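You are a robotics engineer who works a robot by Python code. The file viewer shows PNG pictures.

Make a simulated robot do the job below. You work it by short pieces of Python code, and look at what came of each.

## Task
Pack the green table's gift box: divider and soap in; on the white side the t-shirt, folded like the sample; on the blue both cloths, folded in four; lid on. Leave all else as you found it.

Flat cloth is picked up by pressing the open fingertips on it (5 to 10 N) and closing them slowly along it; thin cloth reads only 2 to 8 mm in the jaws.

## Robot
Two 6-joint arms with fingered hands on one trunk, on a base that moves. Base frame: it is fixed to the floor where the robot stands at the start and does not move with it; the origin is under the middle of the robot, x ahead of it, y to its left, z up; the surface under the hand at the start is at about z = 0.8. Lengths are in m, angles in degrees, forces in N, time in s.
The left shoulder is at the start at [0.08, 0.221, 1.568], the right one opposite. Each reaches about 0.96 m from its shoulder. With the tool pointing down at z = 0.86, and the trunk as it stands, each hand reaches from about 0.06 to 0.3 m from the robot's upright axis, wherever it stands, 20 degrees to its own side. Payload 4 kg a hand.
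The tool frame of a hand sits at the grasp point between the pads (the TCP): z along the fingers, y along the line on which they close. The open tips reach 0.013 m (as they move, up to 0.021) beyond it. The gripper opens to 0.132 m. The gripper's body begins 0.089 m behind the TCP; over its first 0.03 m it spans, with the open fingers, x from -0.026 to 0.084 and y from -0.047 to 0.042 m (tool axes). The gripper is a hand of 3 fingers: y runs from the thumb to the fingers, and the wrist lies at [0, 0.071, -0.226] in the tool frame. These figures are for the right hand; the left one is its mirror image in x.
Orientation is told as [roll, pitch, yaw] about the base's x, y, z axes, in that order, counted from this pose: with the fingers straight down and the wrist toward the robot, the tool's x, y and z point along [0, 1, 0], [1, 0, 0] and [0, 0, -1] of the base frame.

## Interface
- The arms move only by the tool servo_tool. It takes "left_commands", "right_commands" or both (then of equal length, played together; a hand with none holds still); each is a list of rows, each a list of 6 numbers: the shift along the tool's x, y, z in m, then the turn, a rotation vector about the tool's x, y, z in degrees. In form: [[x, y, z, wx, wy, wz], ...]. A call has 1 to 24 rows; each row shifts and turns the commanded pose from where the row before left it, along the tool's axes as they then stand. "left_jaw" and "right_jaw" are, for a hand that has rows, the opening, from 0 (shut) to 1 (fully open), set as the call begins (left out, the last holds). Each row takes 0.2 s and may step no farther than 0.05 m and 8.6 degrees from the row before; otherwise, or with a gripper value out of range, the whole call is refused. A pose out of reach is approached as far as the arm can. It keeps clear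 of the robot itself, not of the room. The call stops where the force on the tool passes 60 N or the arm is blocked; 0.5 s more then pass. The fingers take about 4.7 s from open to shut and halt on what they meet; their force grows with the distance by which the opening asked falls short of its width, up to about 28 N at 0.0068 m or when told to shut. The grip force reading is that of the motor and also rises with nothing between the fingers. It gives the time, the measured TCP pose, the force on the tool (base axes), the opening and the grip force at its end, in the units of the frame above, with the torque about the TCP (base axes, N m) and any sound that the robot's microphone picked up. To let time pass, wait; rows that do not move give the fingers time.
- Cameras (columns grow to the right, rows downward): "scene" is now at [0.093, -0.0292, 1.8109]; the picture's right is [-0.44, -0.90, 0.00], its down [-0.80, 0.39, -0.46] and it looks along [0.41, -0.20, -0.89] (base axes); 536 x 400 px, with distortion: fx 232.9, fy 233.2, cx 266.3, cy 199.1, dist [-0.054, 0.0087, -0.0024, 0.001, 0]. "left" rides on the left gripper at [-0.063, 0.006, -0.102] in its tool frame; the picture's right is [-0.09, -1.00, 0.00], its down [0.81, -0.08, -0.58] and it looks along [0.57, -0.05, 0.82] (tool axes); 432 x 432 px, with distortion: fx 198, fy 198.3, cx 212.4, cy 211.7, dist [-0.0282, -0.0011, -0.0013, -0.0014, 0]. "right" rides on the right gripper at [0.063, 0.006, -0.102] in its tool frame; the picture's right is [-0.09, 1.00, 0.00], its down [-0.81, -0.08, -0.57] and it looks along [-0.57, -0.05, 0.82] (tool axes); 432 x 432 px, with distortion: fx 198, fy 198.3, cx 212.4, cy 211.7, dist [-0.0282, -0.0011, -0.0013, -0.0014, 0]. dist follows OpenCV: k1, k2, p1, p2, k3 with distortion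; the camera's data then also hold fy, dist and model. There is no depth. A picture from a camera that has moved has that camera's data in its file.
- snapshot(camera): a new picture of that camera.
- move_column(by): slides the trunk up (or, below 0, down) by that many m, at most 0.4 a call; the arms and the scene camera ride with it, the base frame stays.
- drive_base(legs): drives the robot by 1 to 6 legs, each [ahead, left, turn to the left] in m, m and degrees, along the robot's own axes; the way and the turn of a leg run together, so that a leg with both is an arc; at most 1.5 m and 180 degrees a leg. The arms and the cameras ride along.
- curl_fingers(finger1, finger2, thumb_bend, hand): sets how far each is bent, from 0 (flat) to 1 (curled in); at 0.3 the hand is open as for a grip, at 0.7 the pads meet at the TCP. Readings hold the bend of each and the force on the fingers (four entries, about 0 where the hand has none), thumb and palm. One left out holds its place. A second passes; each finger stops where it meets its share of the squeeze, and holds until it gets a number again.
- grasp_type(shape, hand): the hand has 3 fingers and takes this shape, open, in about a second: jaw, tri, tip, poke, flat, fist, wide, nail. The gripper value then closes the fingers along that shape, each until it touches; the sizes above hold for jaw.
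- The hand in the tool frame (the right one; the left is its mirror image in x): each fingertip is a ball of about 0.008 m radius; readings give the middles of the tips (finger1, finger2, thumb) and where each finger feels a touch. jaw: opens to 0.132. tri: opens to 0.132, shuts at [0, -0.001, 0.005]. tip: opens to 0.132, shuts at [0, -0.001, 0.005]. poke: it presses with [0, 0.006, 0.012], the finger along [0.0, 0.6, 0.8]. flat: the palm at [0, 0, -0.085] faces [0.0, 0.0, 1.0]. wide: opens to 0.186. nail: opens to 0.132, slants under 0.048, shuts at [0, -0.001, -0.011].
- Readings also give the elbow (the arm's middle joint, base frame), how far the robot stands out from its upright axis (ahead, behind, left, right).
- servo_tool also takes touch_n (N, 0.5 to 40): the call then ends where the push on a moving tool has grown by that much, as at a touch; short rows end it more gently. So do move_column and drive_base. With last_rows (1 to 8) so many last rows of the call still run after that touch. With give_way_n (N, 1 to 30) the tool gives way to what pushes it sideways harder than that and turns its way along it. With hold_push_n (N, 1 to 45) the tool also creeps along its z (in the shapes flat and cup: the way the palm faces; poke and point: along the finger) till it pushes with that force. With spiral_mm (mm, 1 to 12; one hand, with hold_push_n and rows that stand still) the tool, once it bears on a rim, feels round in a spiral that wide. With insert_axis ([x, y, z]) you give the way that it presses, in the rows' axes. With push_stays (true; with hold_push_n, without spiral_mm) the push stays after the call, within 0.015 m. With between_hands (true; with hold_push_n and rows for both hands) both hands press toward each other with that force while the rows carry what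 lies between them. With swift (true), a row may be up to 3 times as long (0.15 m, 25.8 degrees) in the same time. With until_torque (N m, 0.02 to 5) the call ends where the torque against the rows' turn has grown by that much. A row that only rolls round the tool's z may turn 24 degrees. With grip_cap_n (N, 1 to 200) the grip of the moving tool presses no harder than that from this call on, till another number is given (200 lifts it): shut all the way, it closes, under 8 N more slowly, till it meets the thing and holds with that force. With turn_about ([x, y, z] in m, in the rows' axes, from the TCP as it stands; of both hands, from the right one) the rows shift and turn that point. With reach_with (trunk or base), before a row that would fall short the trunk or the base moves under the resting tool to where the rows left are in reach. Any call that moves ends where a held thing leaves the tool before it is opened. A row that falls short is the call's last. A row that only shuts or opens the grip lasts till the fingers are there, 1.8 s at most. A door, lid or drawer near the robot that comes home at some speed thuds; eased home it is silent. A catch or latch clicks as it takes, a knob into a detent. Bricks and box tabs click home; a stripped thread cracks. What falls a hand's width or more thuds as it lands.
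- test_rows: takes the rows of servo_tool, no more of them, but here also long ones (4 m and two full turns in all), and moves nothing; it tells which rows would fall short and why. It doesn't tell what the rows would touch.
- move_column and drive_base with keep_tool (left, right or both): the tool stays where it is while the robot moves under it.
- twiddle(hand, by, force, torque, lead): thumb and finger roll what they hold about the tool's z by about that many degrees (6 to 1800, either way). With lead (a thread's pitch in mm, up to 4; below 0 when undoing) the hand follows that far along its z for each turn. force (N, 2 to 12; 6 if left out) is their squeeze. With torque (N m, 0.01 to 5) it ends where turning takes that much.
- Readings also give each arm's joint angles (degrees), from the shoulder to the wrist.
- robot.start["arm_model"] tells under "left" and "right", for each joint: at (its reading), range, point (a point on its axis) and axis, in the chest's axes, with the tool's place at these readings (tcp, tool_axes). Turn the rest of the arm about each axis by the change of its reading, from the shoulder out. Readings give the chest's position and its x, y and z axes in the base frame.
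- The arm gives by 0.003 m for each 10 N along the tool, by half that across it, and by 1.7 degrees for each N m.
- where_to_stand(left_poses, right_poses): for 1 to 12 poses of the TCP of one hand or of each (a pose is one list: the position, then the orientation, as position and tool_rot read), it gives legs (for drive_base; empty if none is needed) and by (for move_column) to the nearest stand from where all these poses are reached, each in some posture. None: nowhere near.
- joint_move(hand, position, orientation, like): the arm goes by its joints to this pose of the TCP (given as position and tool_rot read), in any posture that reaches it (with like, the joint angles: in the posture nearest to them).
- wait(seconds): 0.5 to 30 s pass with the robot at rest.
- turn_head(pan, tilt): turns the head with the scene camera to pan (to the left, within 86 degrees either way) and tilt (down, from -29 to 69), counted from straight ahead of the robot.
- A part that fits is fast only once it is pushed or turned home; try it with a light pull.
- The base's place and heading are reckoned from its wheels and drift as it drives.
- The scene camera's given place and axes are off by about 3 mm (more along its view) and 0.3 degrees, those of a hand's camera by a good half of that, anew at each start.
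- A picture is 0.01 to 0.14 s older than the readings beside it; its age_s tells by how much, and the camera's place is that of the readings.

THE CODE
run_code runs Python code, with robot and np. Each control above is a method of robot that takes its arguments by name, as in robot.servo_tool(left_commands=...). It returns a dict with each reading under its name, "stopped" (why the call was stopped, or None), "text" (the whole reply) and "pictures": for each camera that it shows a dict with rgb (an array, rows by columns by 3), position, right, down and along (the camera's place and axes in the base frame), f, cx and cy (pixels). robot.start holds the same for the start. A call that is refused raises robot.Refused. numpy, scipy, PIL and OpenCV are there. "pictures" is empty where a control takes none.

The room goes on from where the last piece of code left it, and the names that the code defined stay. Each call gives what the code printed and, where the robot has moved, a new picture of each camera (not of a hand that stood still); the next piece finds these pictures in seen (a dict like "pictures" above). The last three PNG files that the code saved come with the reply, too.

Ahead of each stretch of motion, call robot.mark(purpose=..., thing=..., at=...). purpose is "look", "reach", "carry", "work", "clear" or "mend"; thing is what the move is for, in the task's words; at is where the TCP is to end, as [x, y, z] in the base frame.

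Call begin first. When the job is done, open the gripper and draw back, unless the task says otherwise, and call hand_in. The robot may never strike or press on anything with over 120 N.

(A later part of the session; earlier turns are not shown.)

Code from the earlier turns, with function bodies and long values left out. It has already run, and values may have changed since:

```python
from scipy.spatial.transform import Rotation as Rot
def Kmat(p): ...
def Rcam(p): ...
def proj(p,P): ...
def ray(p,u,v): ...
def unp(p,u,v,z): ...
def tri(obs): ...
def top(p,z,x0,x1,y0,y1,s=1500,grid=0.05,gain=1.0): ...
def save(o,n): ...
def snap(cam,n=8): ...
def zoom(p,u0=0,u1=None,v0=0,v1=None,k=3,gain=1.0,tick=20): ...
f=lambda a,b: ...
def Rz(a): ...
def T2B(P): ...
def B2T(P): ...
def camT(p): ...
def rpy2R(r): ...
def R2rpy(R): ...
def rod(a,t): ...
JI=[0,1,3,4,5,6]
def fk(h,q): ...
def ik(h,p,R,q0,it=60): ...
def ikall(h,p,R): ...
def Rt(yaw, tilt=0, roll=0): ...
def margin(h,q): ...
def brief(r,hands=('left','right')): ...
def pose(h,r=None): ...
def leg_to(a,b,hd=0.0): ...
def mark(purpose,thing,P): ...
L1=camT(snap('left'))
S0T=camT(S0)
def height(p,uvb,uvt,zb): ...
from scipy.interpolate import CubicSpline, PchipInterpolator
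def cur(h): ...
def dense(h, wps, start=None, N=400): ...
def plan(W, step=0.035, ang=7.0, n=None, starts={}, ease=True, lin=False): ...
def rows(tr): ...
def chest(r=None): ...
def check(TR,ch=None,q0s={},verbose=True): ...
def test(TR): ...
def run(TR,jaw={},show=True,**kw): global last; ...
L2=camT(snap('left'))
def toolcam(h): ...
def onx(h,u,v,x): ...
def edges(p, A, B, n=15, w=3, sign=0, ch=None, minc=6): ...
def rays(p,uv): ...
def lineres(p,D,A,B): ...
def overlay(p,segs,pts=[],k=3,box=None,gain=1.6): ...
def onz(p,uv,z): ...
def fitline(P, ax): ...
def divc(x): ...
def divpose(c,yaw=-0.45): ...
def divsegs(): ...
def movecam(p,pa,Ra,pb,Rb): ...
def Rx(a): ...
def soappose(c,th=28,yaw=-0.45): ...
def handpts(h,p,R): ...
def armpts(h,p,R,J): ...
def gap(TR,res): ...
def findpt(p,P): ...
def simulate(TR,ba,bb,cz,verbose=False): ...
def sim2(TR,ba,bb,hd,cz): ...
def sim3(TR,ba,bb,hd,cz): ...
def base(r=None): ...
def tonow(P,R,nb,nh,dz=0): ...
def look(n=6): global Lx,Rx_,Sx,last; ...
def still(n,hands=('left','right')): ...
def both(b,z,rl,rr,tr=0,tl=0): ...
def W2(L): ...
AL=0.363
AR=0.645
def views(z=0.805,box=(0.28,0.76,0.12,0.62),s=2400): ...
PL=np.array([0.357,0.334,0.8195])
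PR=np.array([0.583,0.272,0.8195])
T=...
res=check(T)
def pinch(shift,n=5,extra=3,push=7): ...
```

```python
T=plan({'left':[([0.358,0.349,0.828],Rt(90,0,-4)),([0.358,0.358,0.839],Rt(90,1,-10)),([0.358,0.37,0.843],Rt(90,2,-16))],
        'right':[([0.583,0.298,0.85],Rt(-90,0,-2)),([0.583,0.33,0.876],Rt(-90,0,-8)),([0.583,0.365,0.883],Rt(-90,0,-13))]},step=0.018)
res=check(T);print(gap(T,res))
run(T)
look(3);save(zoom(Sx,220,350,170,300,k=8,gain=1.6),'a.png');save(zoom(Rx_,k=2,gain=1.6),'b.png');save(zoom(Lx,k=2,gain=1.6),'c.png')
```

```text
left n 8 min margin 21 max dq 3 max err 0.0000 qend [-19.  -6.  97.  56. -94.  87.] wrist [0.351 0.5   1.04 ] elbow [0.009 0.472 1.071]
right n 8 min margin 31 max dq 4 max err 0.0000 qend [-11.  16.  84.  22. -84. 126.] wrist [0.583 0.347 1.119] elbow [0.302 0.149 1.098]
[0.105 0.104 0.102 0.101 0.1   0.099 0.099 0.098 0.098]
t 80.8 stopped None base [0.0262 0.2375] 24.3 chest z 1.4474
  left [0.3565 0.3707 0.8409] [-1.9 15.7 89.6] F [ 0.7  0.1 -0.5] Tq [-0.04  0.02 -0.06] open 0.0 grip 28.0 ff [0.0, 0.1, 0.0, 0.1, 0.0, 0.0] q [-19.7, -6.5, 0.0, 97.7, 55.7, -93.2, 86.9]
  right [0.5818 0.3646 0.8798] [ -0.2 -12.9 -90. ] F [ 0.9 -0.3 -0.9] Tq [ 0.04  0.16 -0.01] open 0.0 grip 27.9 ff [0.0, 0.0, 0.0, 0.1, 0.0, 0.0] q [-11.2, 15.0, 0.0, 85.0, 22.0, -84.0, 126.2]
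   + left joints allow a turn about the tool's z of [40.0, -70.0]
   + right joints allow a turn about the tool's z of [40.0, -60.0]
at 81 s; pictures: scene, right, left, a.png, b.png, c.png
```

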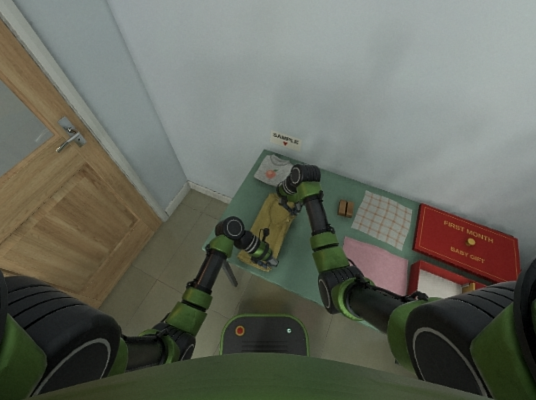

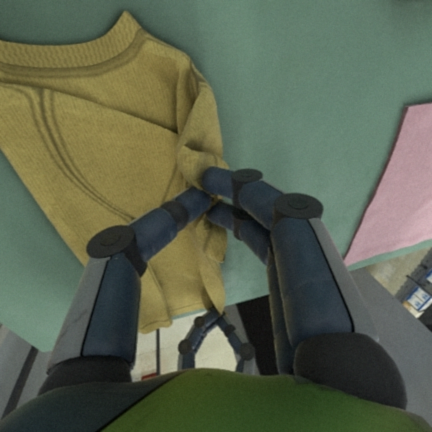

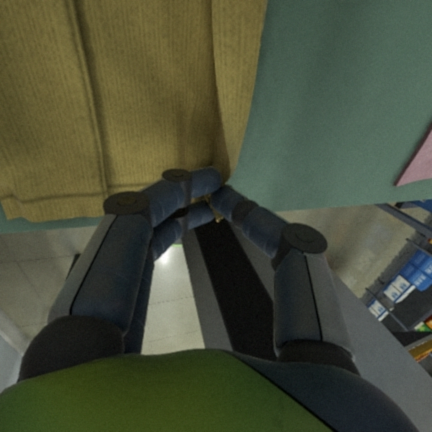

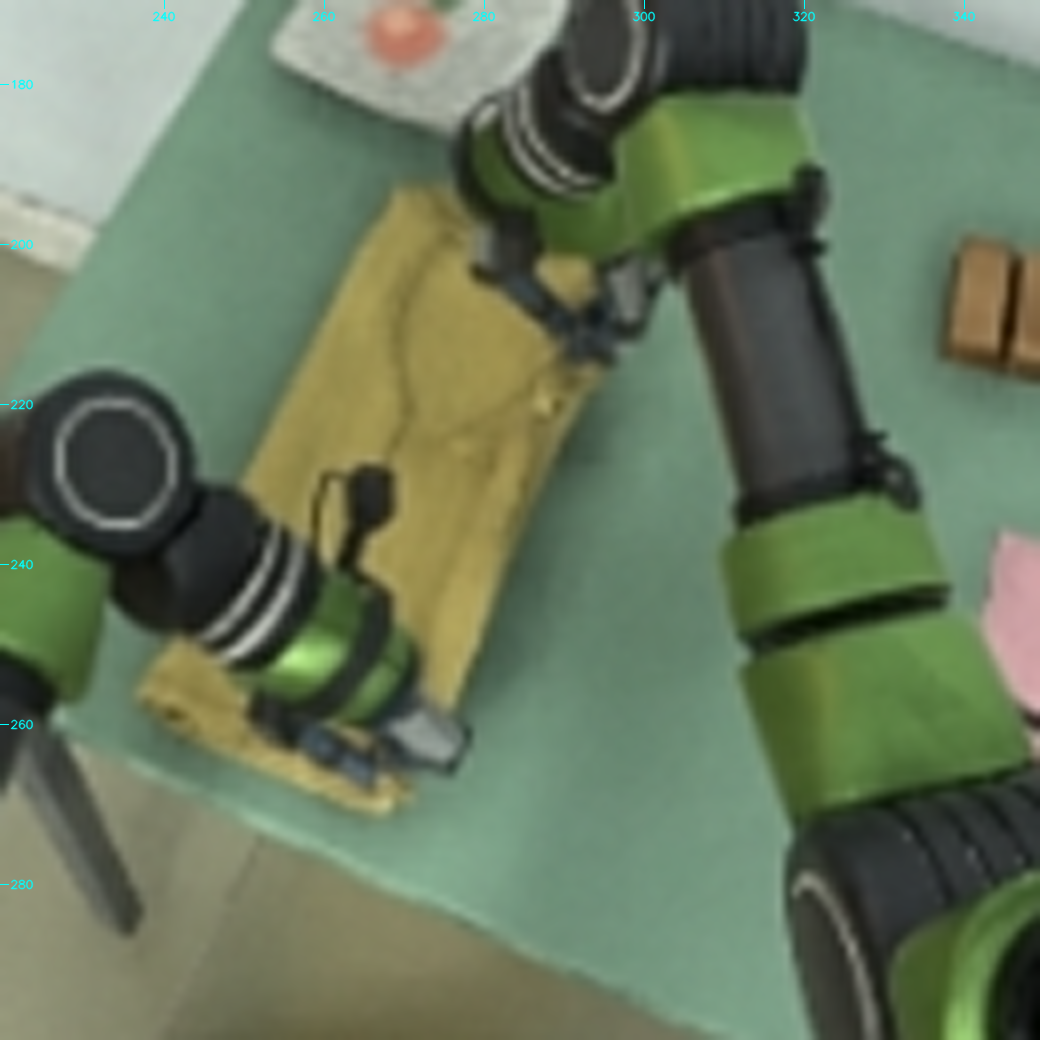

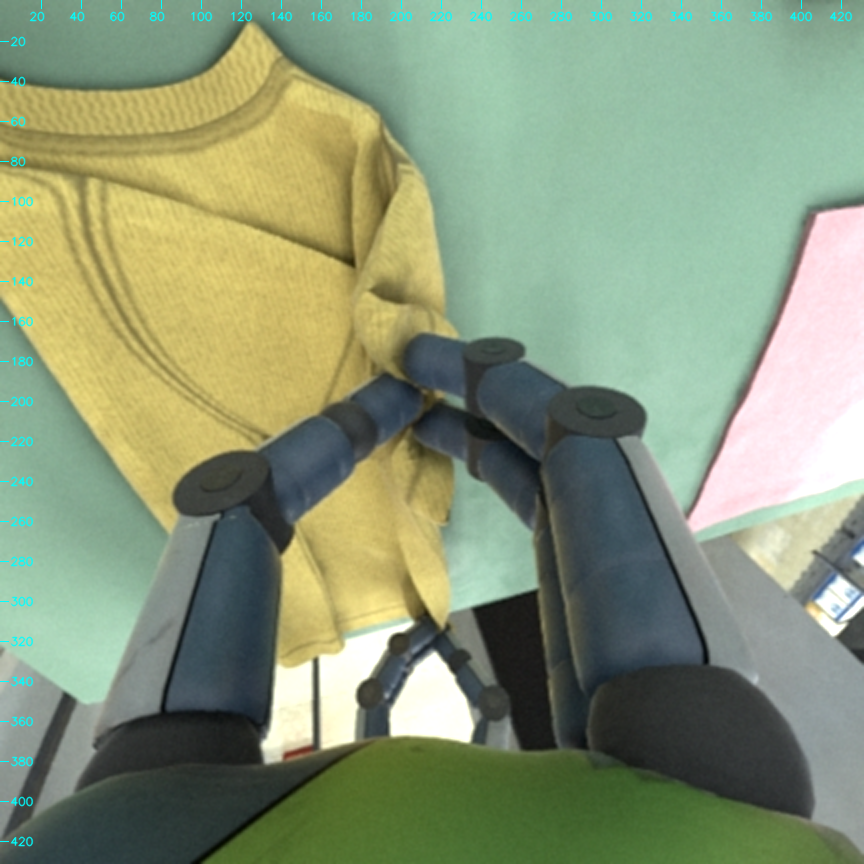

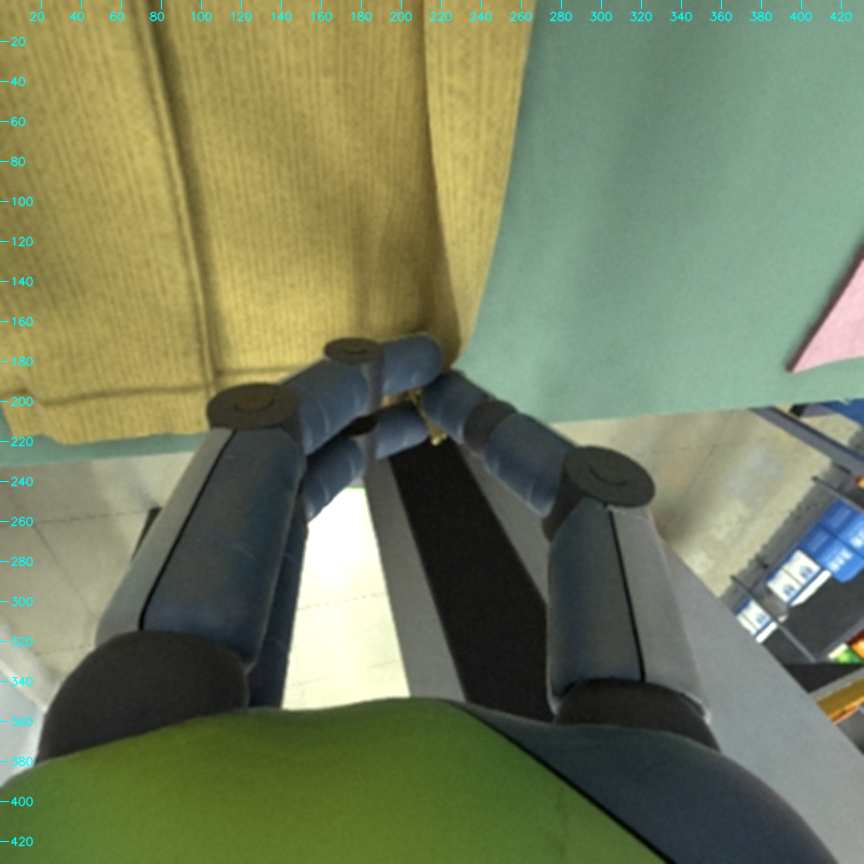

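```python
T=plan({'left':[([0.358,0.386,0.839],Rt(90,3,-23)),([0.358,0.403,0.829],Rt(90,4,-30))],
        'right':[([0.583,0.412,0.872],Rt(-90,0,-18)),([0.583,0.452,0.836],Rt(-90,0,-23))]},step=0.018)
res=check(T);print(gap(T,res))
run(T)
views(z=0.81)
```

```text
left n 7 min margin 13 max dq 3 max err 0.0000 qend [  -7.   -3.   85.   68. -102.   73.] wrist [0.347 0.577 0.989] elbow [0.028 0.478 1.071]
right n 7 min margin 32 max dq 7 max err 0.0000 qend [-22.  32.  51.  12. -71. 133.] wrist [0.583 0.475 1.071] elbow [0.35  0.234 1.149]
[0.098 0.098 0.098 0.098 0.098 0.098 0.099 0.099]
t 84.3 stopped None base [0.0262 0.2375] 24.3 chest z 1.4474
  left [0.3587 0.4026 0.8283] [-4.5 29.9 87.6] F [ 0.7  0.1 -0.9] Tq [-0.08  0.02 -0.06] open 0.0 grip 27.7 ff [0.0, 0.0, 0.0, 0.0, 0.0, 0.0] q [-7.2, -3.2, 0.0, 85.8, 67.6, -102.1, 73.1]
  right [0.5835 0.4515 0.8355] [ -0.1 -22.9 -90.2] F [ 0.3 -0.4 -1.5] Tq [-0.01  0.12 -0.01] open 0.0 grip 27.5 ff [0.0, 0.0, 0.0, 0.0, 0.1, 0.1] q [-21.8, 30.8, 0.0, 53.4, 12.4, -72.0, 133.5]
   + left joints allow a turn about the tool's z of [20.0, -90.0]
   + right joints allow a turn about the tool's z of [30.0, -40.0]
at 84 s; pictures: scene, right, left, a.png, b.png, c.png
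```

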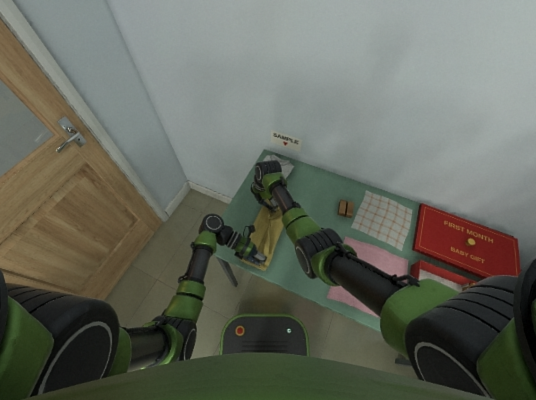

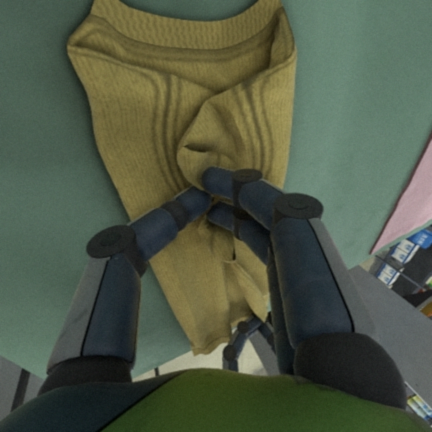

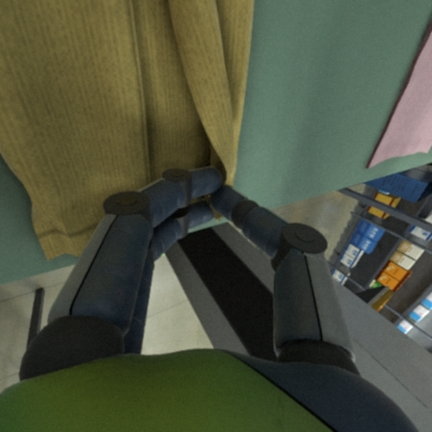

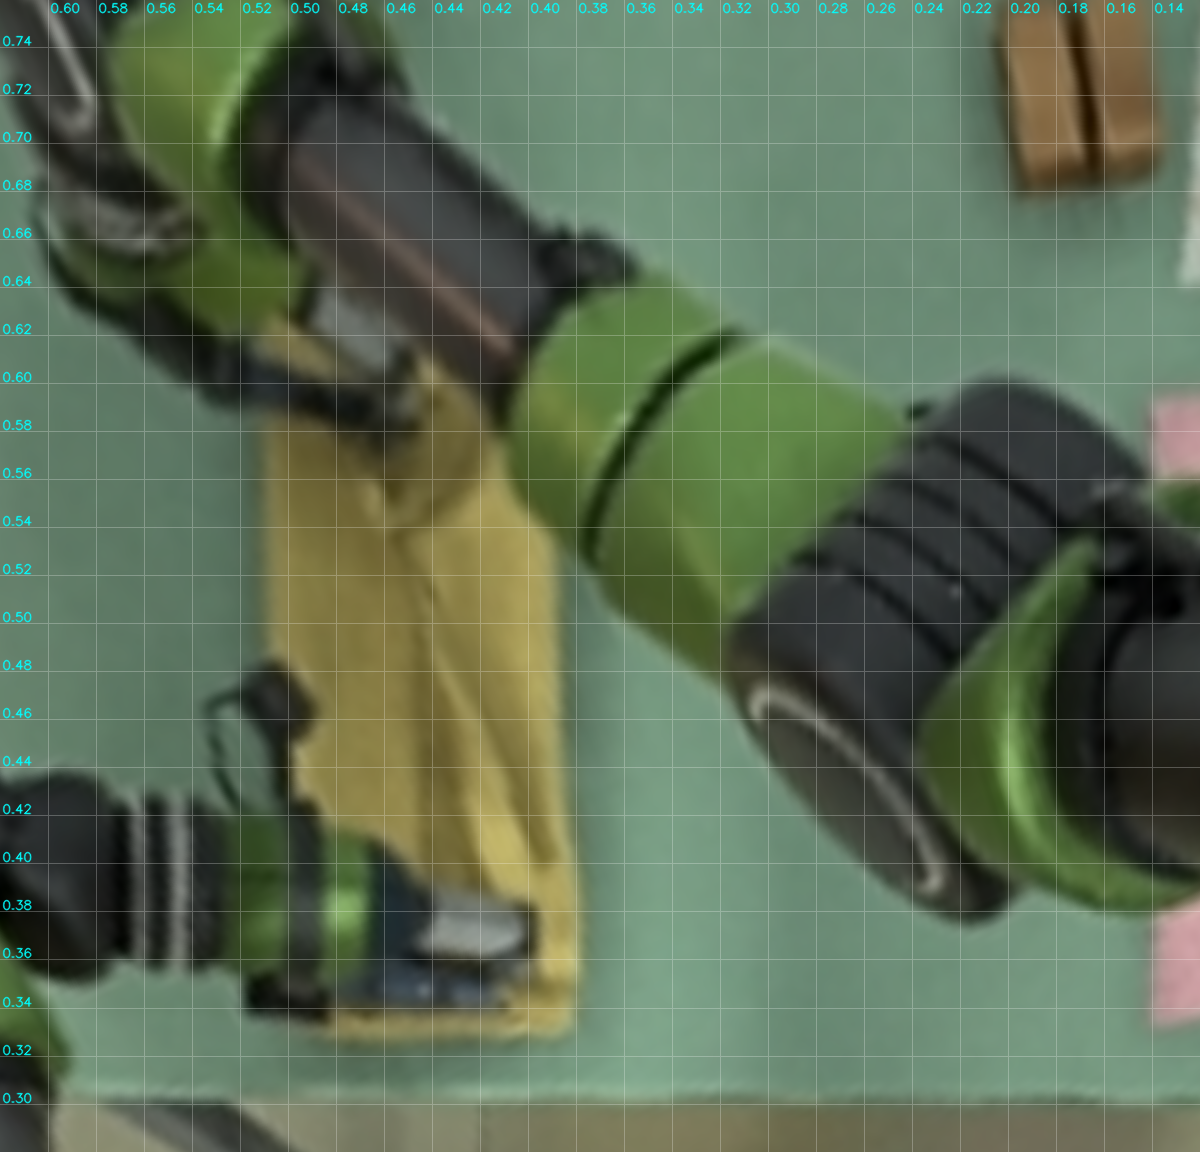

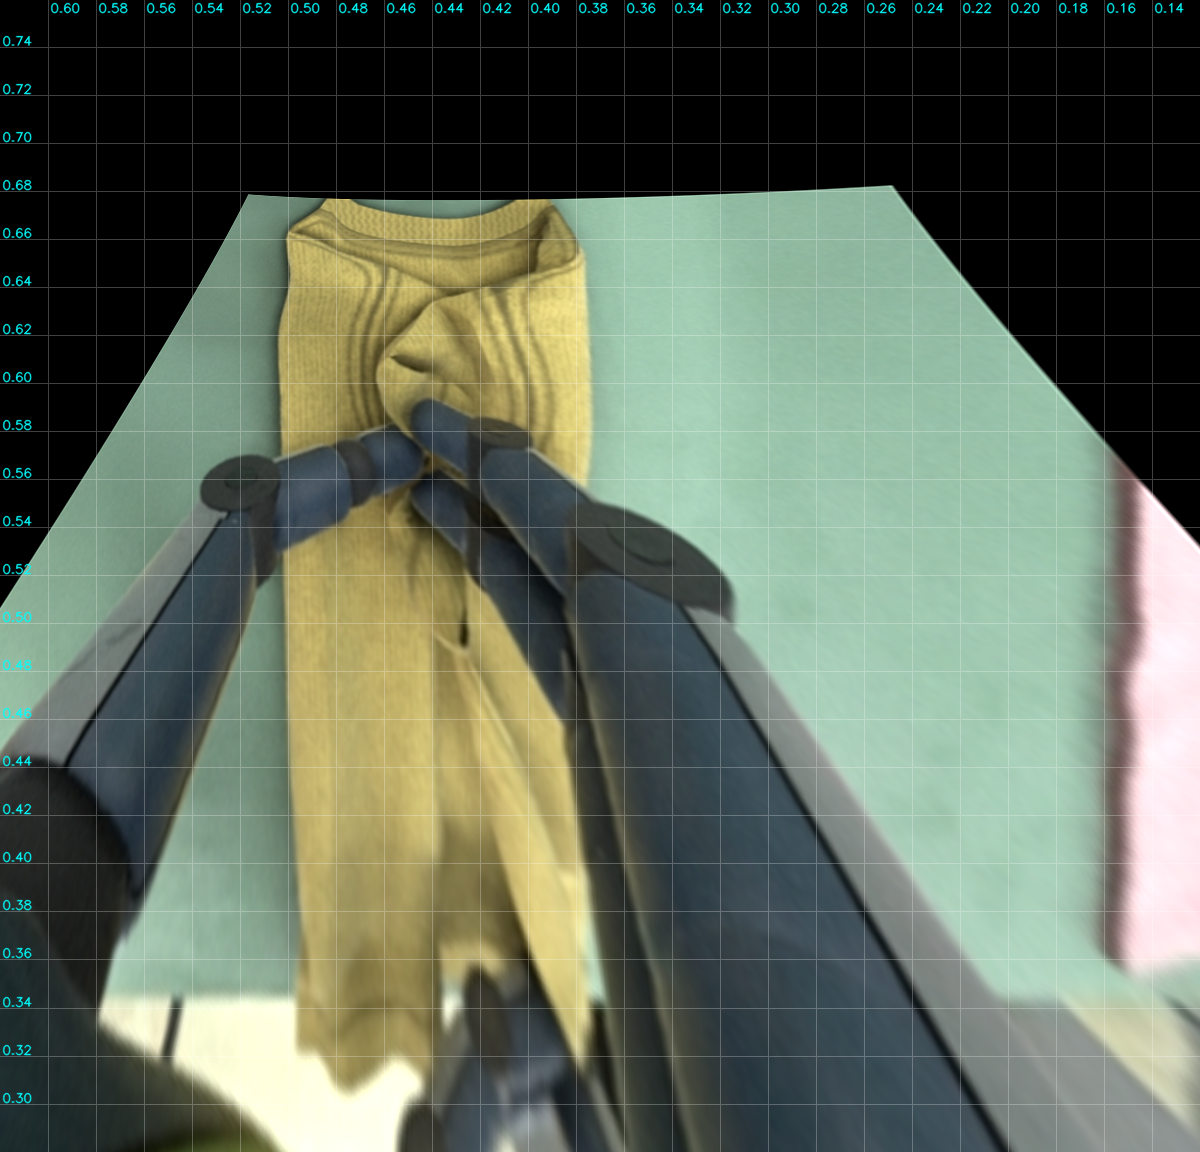

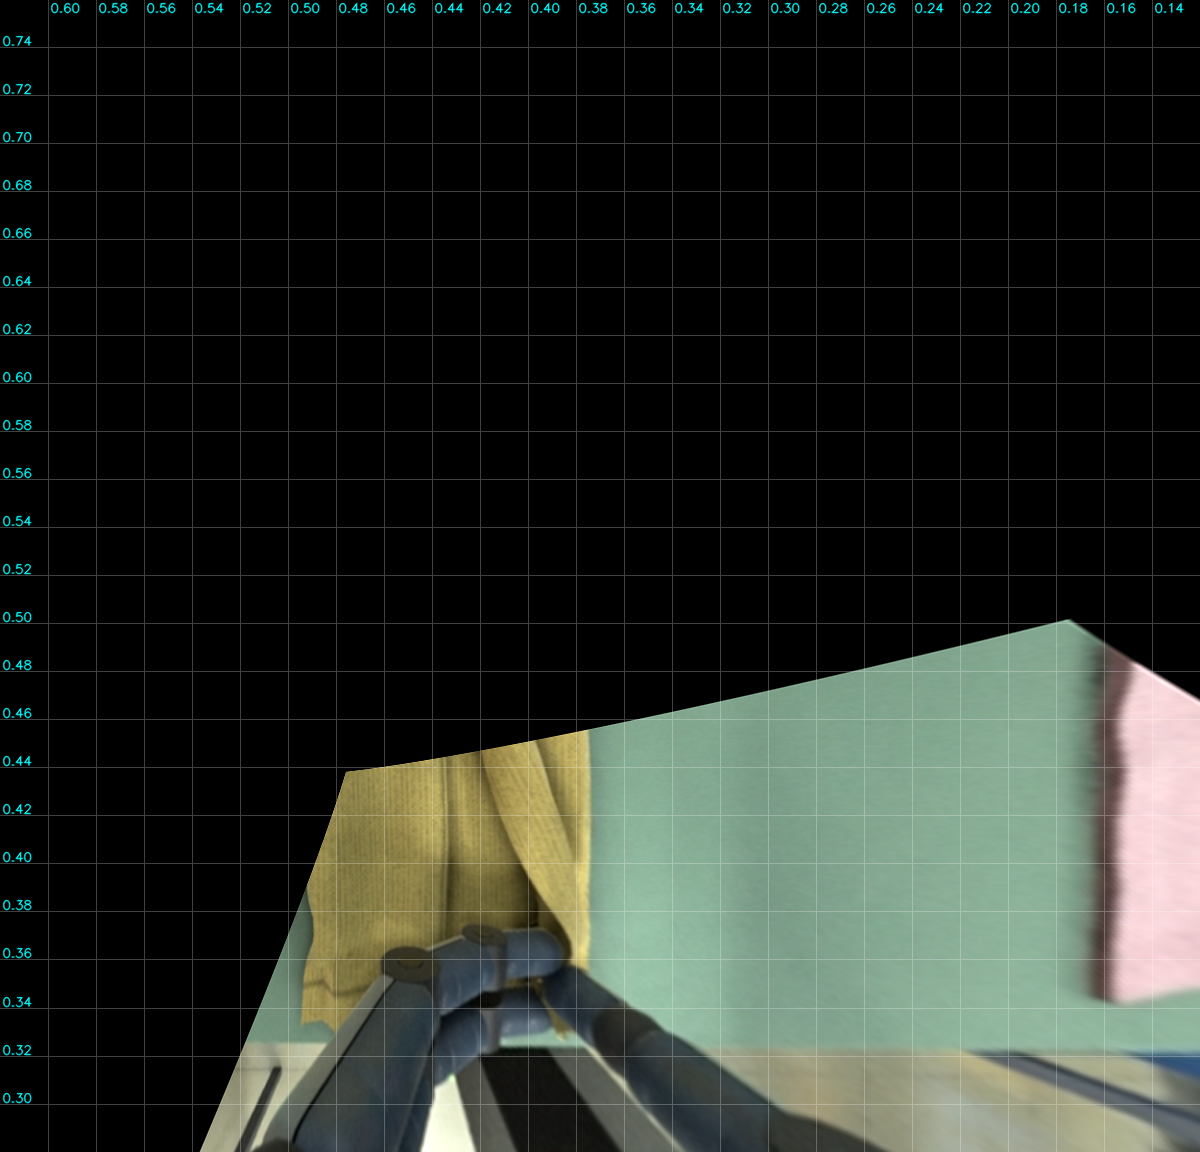

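```python
T=plan({'left':[([0.358,0.398,0.828],Rt(90,4,-30))],'right':[([0.583,0.441,0.833],Rt(-90,0,-23))]},n=2)
run(T,show=False)
T=plan({'left':[([0.358,0.408,0.831],Rt(90,4,-26)),([0.358,0.420,0.838],Rt(90,3,-20))],'right':[([0.583,0.451,0.836],Rt(-90,0,-20)),([0.583,0.463,0.843],Rt(-90,0,-15))]},n=5,ease=False)
mark('clear','t-shirt',[0.583,0.45,0.93])
run(T,jaw={'left':0.27,'right':0.27},show=False)
T=plan({'left':[([0.36,0.43,0.87],Rt(90,2,-14)),([0.385,0.46,0.92],Rt(92,2,-8))],'right':[([0.583,0.465,0.875],Rt(-90,0,-8)),([0.60,0.42,0.935],Rt(-90,5,0))]},step=0.03)
res=check(T);print(gap(T,res))
run(T)
views(z=0.81)
```

```text
left n 5 min margin 7 max dq 5 max err 0.0000 qend [ -11.   -0.  106.   50. -108.   94.] wrist [0.375 0.561 1.133] elbow [0.046 0.482 1.072]
right n 5 min margin 36 max dq 8 max err 0.0000 qend [-11.  16.  90.  30. -79. 125.] wrist [0.58  0.349 1.16 ] elbow [0.305 0.152 1.099]
[0.097 0.095 0.09  0.084 0.083 0.087]
t 88.5 stopped None base [0.0262 0.2375] 24.3 chest z 1.4474
  left [0.3853 0.46   0.9201] [-1.7  8.1 91.6] F [ 0.2 -0.  -1. ] Tq [-0.03  0.01 -0.03] open 0.0374 grip 0.1 ff [0.0, 0.0, 0.0, 0.0, 0.1, 0.0] q [-10.5, -0.5, 0.0, 107.2, 50.6, -108.6, 93.7]
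  right [0.6001 0.4205 0.9345] [  4.8   0.2 -90.1] F [ 0.2  0.3 -0.7] Tq [-0.03  0.02 -0.01] open 0.0355 grip 0.0 ff [0.0, 0.0, 0.1, 0.0, 0.0, 0.1] q [-11.5, 15.8, 0.0, 91.1, 29.7, -79.0, 125.6]
   + left joints allow a turn about the tool's z of [10.0, -80.0]
   + right joints allow a turn about the tool's z of [40.0, -60.0]
at 89 s; pictures: scene, right, left, a.png, b.png, c.png
```

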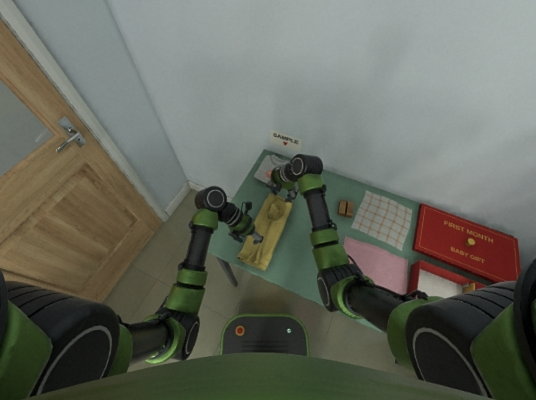

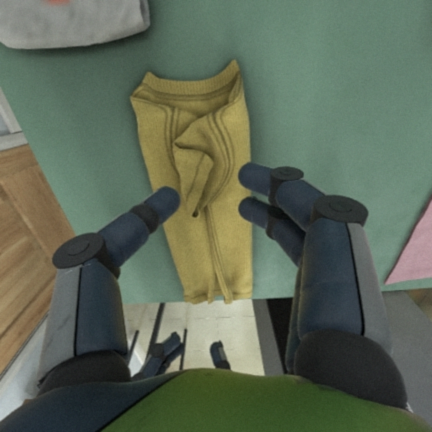

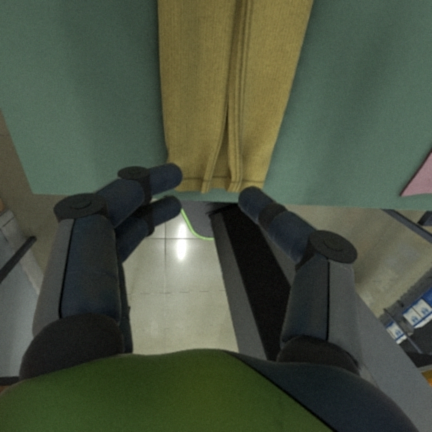

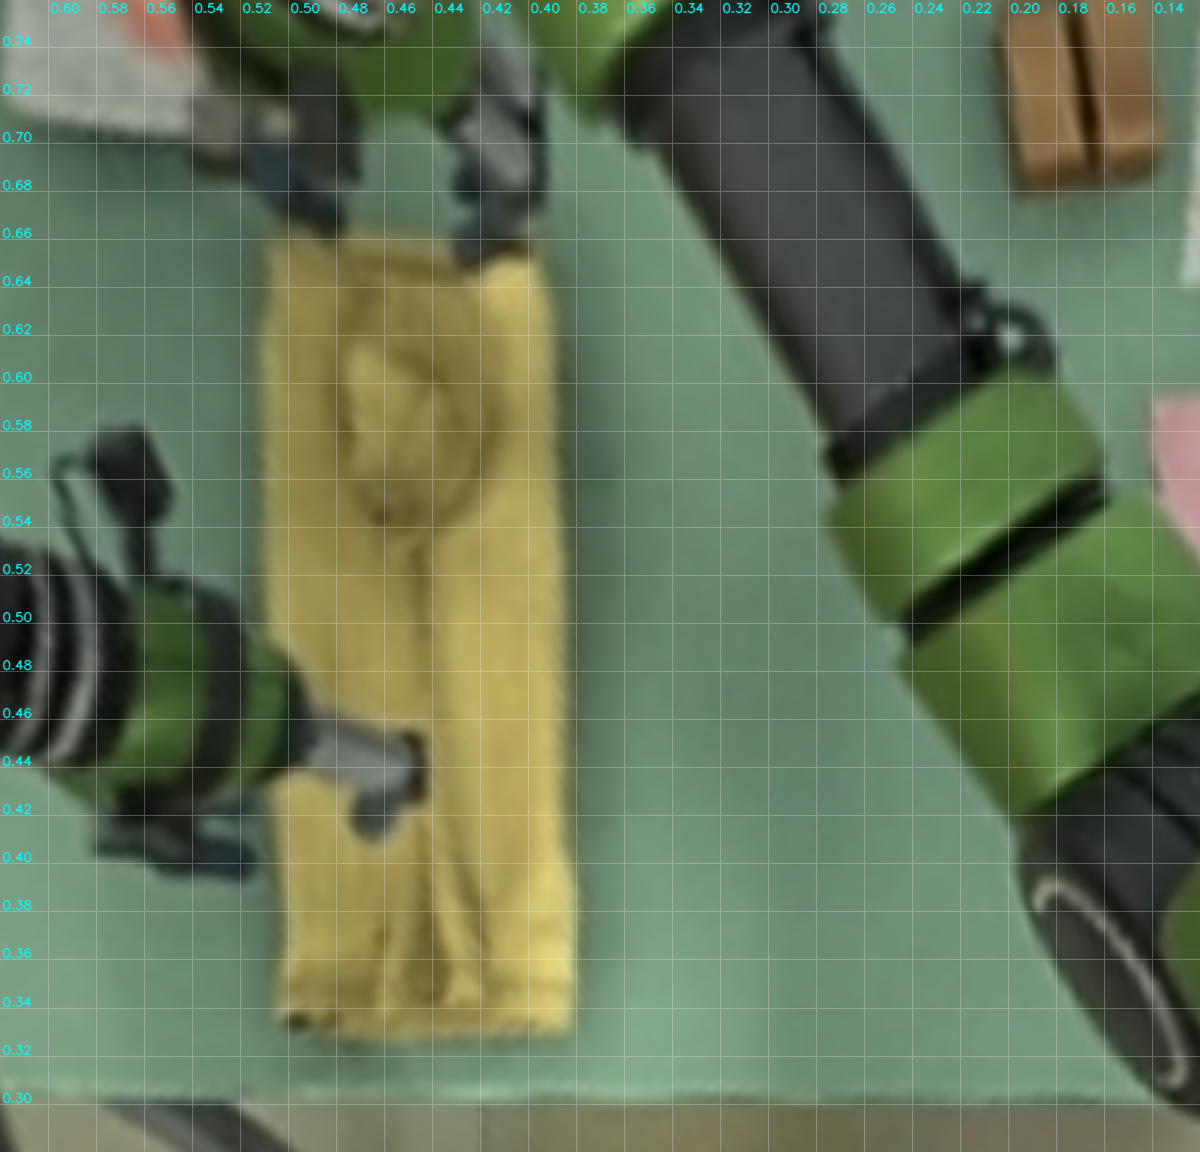

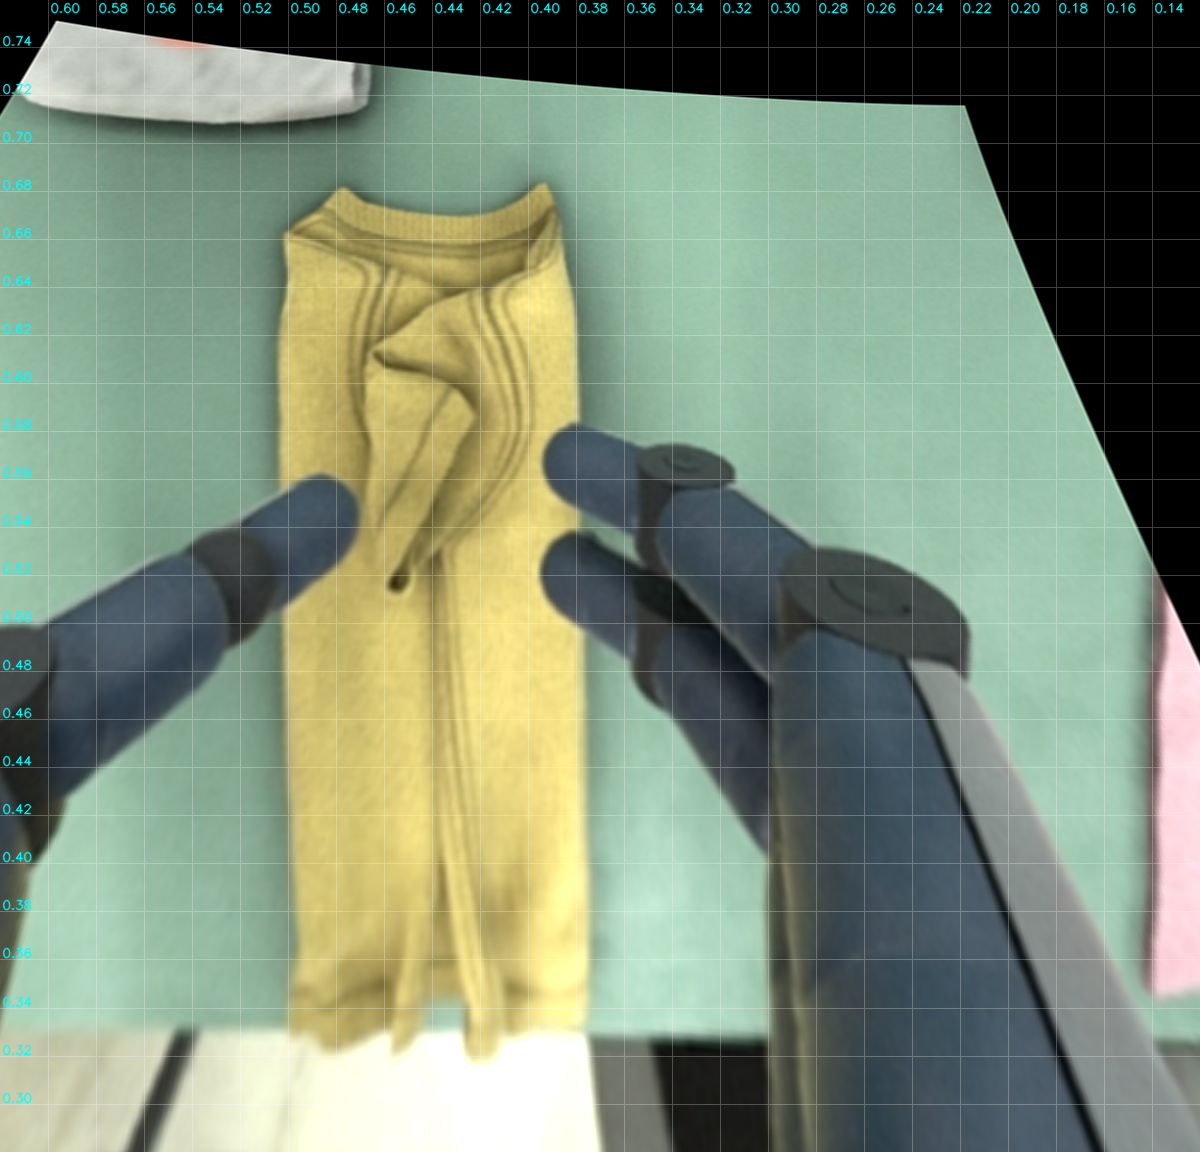

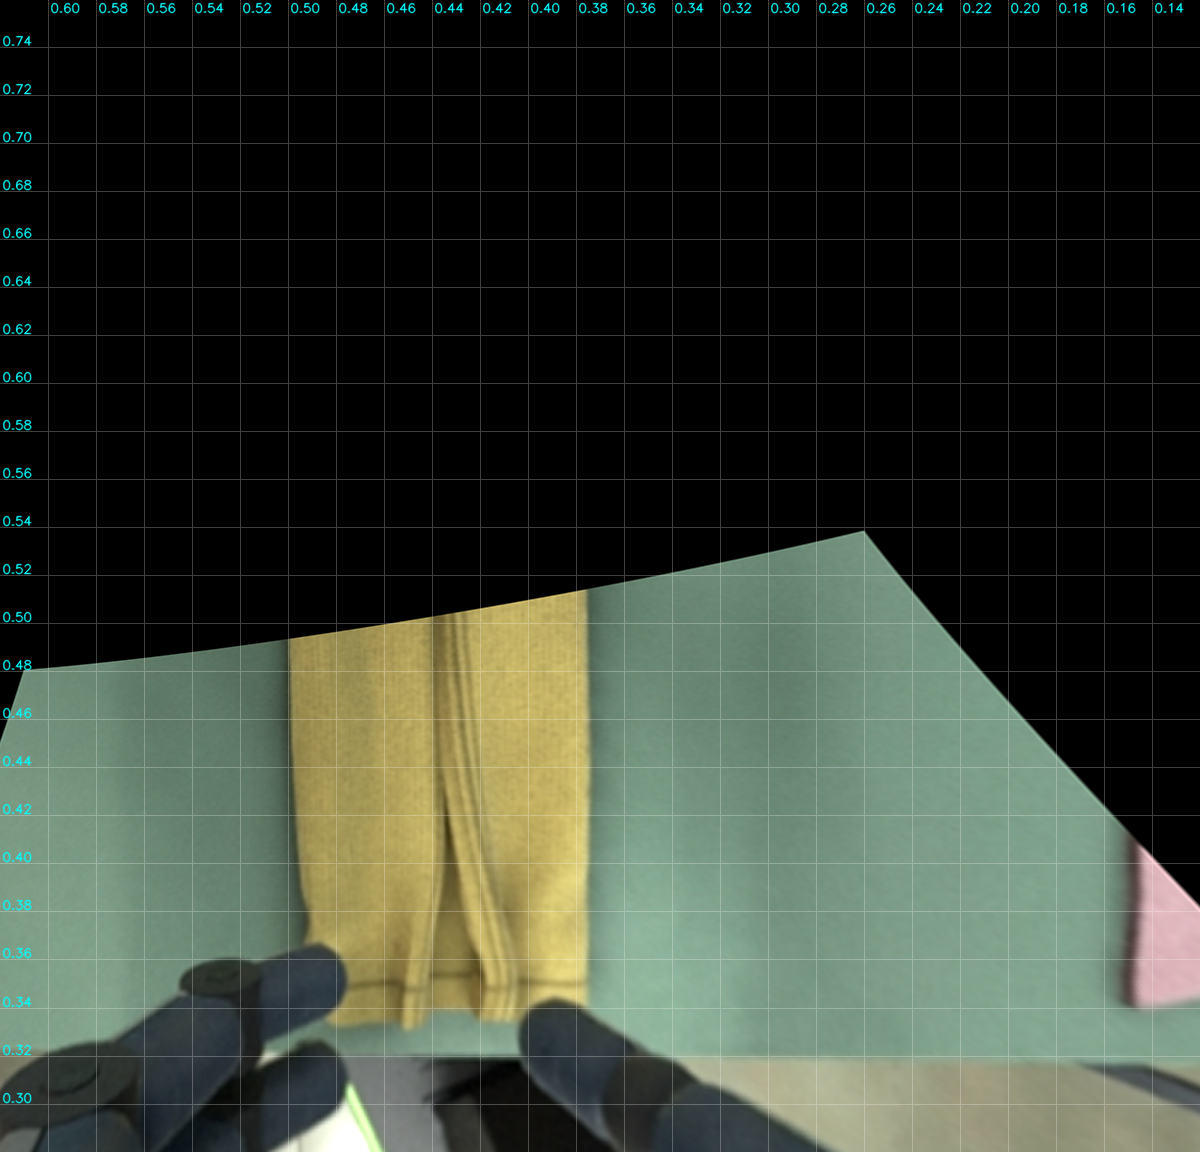

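```python
def sim4(TR,ba,bb,hd,cz,q7=-150):
    cp=np.array([ba,bb,cz]);cR=Rz(hd);res={};QQ={}
    for h,tr in TR.items():
        q=np.array([-20,10,90,-15*np.sign(-q7),-70,q7*1.]);Ps=[];Q=[]
        for p,R in tr:
            q,e=ik(h,cR.T@(p-cp),cR.T@R,q,80);Ps.append(fk(h,q)[2]@cR.T+cp);Q.append(np.r_[q,e*1000])
        res[h]=(q,np.array(Ps));QQ[h]=np.round(Q).astype(int)
    print(ba,bb,hd,cz)
    print(np.hstack([QQ[h] for h in QQ]))
    if len(TR)==2: print(gap(TR,res))
def pair(a,z,tilt,yaw,roll,half=0.046,bc=0.439):
    return (np.array([a,bc+half,z]),Rt(-yaw,tilt,-roll)),(np.array([a,bc-half,z]),Rt(yaw,tilt,roll))
for yaw,roll,q7 in ((180,8,-150),(172,12,-150),(-145,5,150),(-135,6,150)):
    print('yaw',yaw,'roll',roll)
    sim4(W2([pair(0.36,0.817,0,yaw,roll),pair(0.51,0.96,-10,yaw,roll),pair(0.645,0.845,-25,yaw,roll),pair(0.54,0.82,0,yaw,roll),pair(0.42,1.05,0,yaw,roll)]),0.03 if q7<0 else -0.02,0.439,0,1.42,q7)
```

```text
yaw 180 roll 8
0.03 0.439 0 1.42
[[ -38  -23  116  -22  -58 -133    0  -38  -23  116  -21  -58 -133    0]
 [ -21    7  113   -5  -90 -157    0  -21    7  113   -4  -90 -157    0]
 [ -14   36   50    2  -70 -162    0  -14   35   51    3  -70 -162    0]
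 [ -22    1   94  -10  -56 -153    0  -21    1   94   -9  -56 -153    0]
 [ -31   -2  140  -14  -99 -153    0  -30   -2  140  -13  -99 -154    0]]
[0.027 0.027 0.027 0.027 0.027]
yaw 172 roll 12
0.03 0.439 0 1.42
[[ -37  -23  116  -22  -59 -125    0  -37  -23  116  -22  -59 -125    0]
 [ -20    7  113   -6  -91 -149    0  -20    7  113   -6  -91 -149    0]
 [ -14   35   51    1  -71 -153    0  -13   35   51    1  -71 -153    0]
 [ -21    1   94  -11  -57 -144    0  -21    1   95  -11  -57 -144    0]
 [ -30   -2  140  -15 -100 -146    0  -29   -2  140  -14 -100 -146    0]]
[0.032 0.032 0.032 0.032 0.032]
yaw -145 roll 5
-0.02 0.439 0 1.42
[[-25 -17 111  12 -53 168   0 -25 -17 111  13 -53 168   0]
 [-15  14 103  19 -86 168   0 -15  14 103  19 -86 168   0]
 [-10  48  27  26 -62 154  10 -10  48  27  26 -62 153  10]
 [-15   9  84  20 -55 156   0 -15   9  84  20 -55 156   0]
 [-21   4 132  13 -95 172   6 -20   4 132  13 -95 172   5]]
[0.004 0.004 0.004 0.004 0.004]
yaw -135 roll 6
-0.02 0.439 0 1.42
[[-22 -17 110  23 -55 152   0 -22 -17 110  23 -55 152   0]
 [-13  15 102  26 -87 158   0 -13  14 102  27 -88 158   0]
 [ -9  50  22  33 -64 141  18  -9  50  22  33 -64 141  18]
 [-13  10  83  29 -58 142   0 -13  10  83  29 -59 142   0]
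 [-18   4 132  22 -96 165   0 -18   4 132  22 -96 165   0]]
[-0.008 -0.008 -0.008 -0.008 -0.008]
at 89 s; pictures: none, as the robot has not moved
```

```python
mark('reach','t-shirt',[0.36,0.393,0.817])
last=robot.drive_base(legs=[leg_to(0.03,0.439,0)]); brief(last)
def jpath(QW,step=0.045,ang=8.0):
    cp,cR=chest();D={}
    t=np.linspace(0,1,200)
    for h,Q in QW.items():
        Q=np.array([np.array(last[h+'_joint angles'])[JI]]+list(Q),float)
        qq=PchipInterpolator(np.linspace(0,1,len(Q)),Q)(t)
        F=[fk(h,q)[:2] for q in qq];P=np.array([cp+cR@f[0] for f in F]);R=[cR@f[1] for f in F]
        p0,R0_=cur(h);dp=p0-P[0];dR=Rot.from_matrix(R0_@R[0].T).as_rotvec()
        D[h]=[(P[i]+dp*(1-t[i]),Rot.from_rotvec(dR*(1-t[i])).as_matrix()@R[i]) for i in range(4,200,5)]
    return plan(D,step=step,ang=ang,lin=True)
cp,cR=chest()
pre=pair(0.385,0.905,0,180,8,half=0.055)
qt={h:ik(h,cR.T@(w[0]-cp),cR.T@w[1],[-30,-10,120,-20,-70,-140])[0] for h,w in zip(('left','right'),pre)}
print(qt)
T=jpath({'left':[[5,0,108,20,-95,25],[-2,-8,115,-8,-78,-65],qt['left']],'right':[[5,8,100,15,-85,45],[-2,-8,115,-8,-78,-60],qt['right']]})
res=check(T);print(gap(T,res))
for h in T:
    P=np.array([p for p,R in T[h]]);print(h,P.min(0),P.max(0),min((handpts(h,p,R)[0][:,2]-handpts(h,p,R)[1]).min() for p,R in T[h]))
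test({h:T[h][::2] for h in T})
```

```text
t 90.7 stopped None base [0.0313 0.4459] -0.2 chest z 1.4474
  left [0.4493 0.5013 0.9199] [-1.7  8.2 67.2] F [ 0.2  0.2 -0.7] Tq [-0.07  0.   -0.03] open 0.0374 grip 0.0 ff [0.0, 0.0, 0.0, 0.1, 0.0, 0.0] q [-10.5, -0.5, 0.0, 107.2, 50.6, -108.6, 93.7]
  right [0.629  0.3765 0.9346] [   4.8    0.1 -114.4] F [-0.6 -0.1 -0.8] Tq [ 0.02 -0.11  0.  ] open 0.0355 grip 0.0 ff [0.0, 0.0, 0.0, 0.0, 0.1, 0.1] q [-11.5, 15.9, 0.0, 91.1, 29.6, -79.1, 125.7]
{'left': array([ -35.0093,  -20.0871,  124.1033,  -17.9119,  -67.4028, -140.5201]), 'right': array([ -31.8723,  -21.42  ,  125.004 ,  -15.6116,  -65.9299, -143.8211])}
left n 40 min margin 7 max dq 8 max err 0.0000 qend [ -35.  -20.  124.  -18.  -67. -141.] wrist [0.314 0.525 1.128] elbow [0.036 0.722 1.082]
right n 40 min margin 22 max dq 9 max err 0.0000 qend [ -32.  -21.  125.  -16.  -66. -144.] wrist [0.314 0.352 1.128] elbow [0.024 0.173 1.085]
[0.088 0.106 0.151 0.196 0.237 0.27  0.297 0.317 0.331 0.337 0.336 0.33  0.322 0.314 0.307 0.301 0.295 0.291 0.288 0.287 0.287 0.289 0.279 0.261 0.243 0.226
 0.209 0.192 0.176 0.16  0.144 0.13  0.118 0.106 0.097 0.088 0.081 0.074 0.064 0.055 0.045]
left [0.385 0.494 0.905] [0.6359 0.6697 0.9709] 0.8749815862782097
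right [0.385  0.1672 0.905 ] [0.6848 0.384  0.9835] 0.8749791193215739
every row is in reach
left fingertips at the last pose, as now bent (base frame): [[0.535, 0.311, 0.898], [0.525, 0.29, 0.902], [0.579, 0.279, 0.901]]
right fingertips at the last pose, as now bent (base frame): [[0.481, 0.191, 0.897], [0.491, 0.213, 0.902], [0.534, 0.18, 0.901]]
at 91 s; pictures: scene, right, left
```

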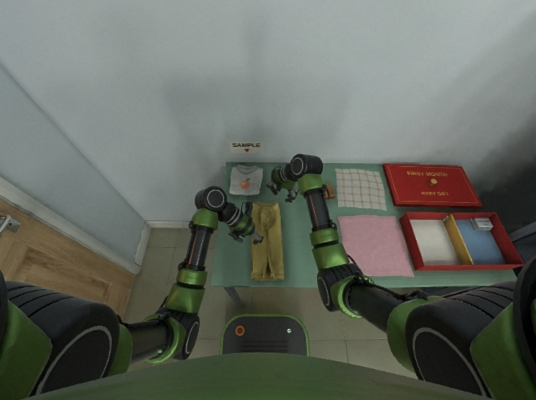

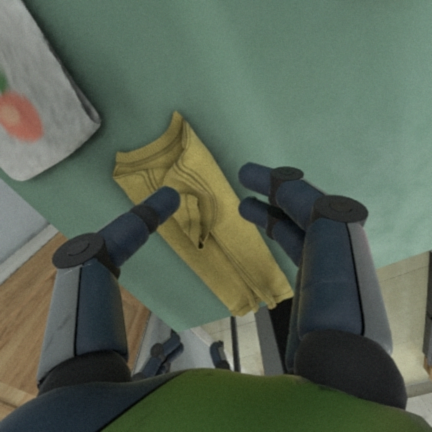

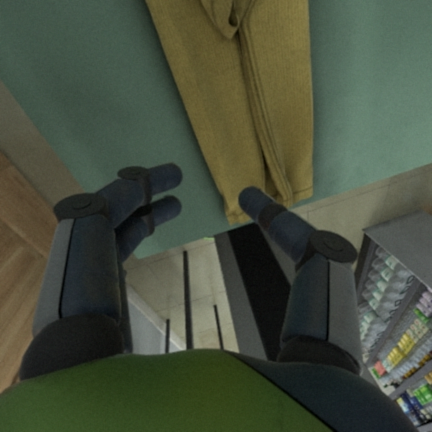

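```python
look(10)
save(top(Sx,0.815,0.28,0.93,0.30,0.68,s=2200,grid=0.02,gain=1.6),'a.png')
save(top(Rx_,0.815,0.28,0.93,0.30,0.68,s=2200,grid=0.02,gain=1.5),'b.png')
print('sample peach',tri([(L1,111,181),(L2,51,120)]),tri([(S0T,156.5,174.7),(L2,51,120)]))
```

```text
sample peach (array([0.7608, 0.5384, 0.8136]), [np.float64(0.0008), np.float64(0.0008)]) (array([0.7642, 0.5523, 0.8071]), [np.float64(0.0067), np.float64(0.0067)])
at 91 s; pictures: a.png, b.png
```

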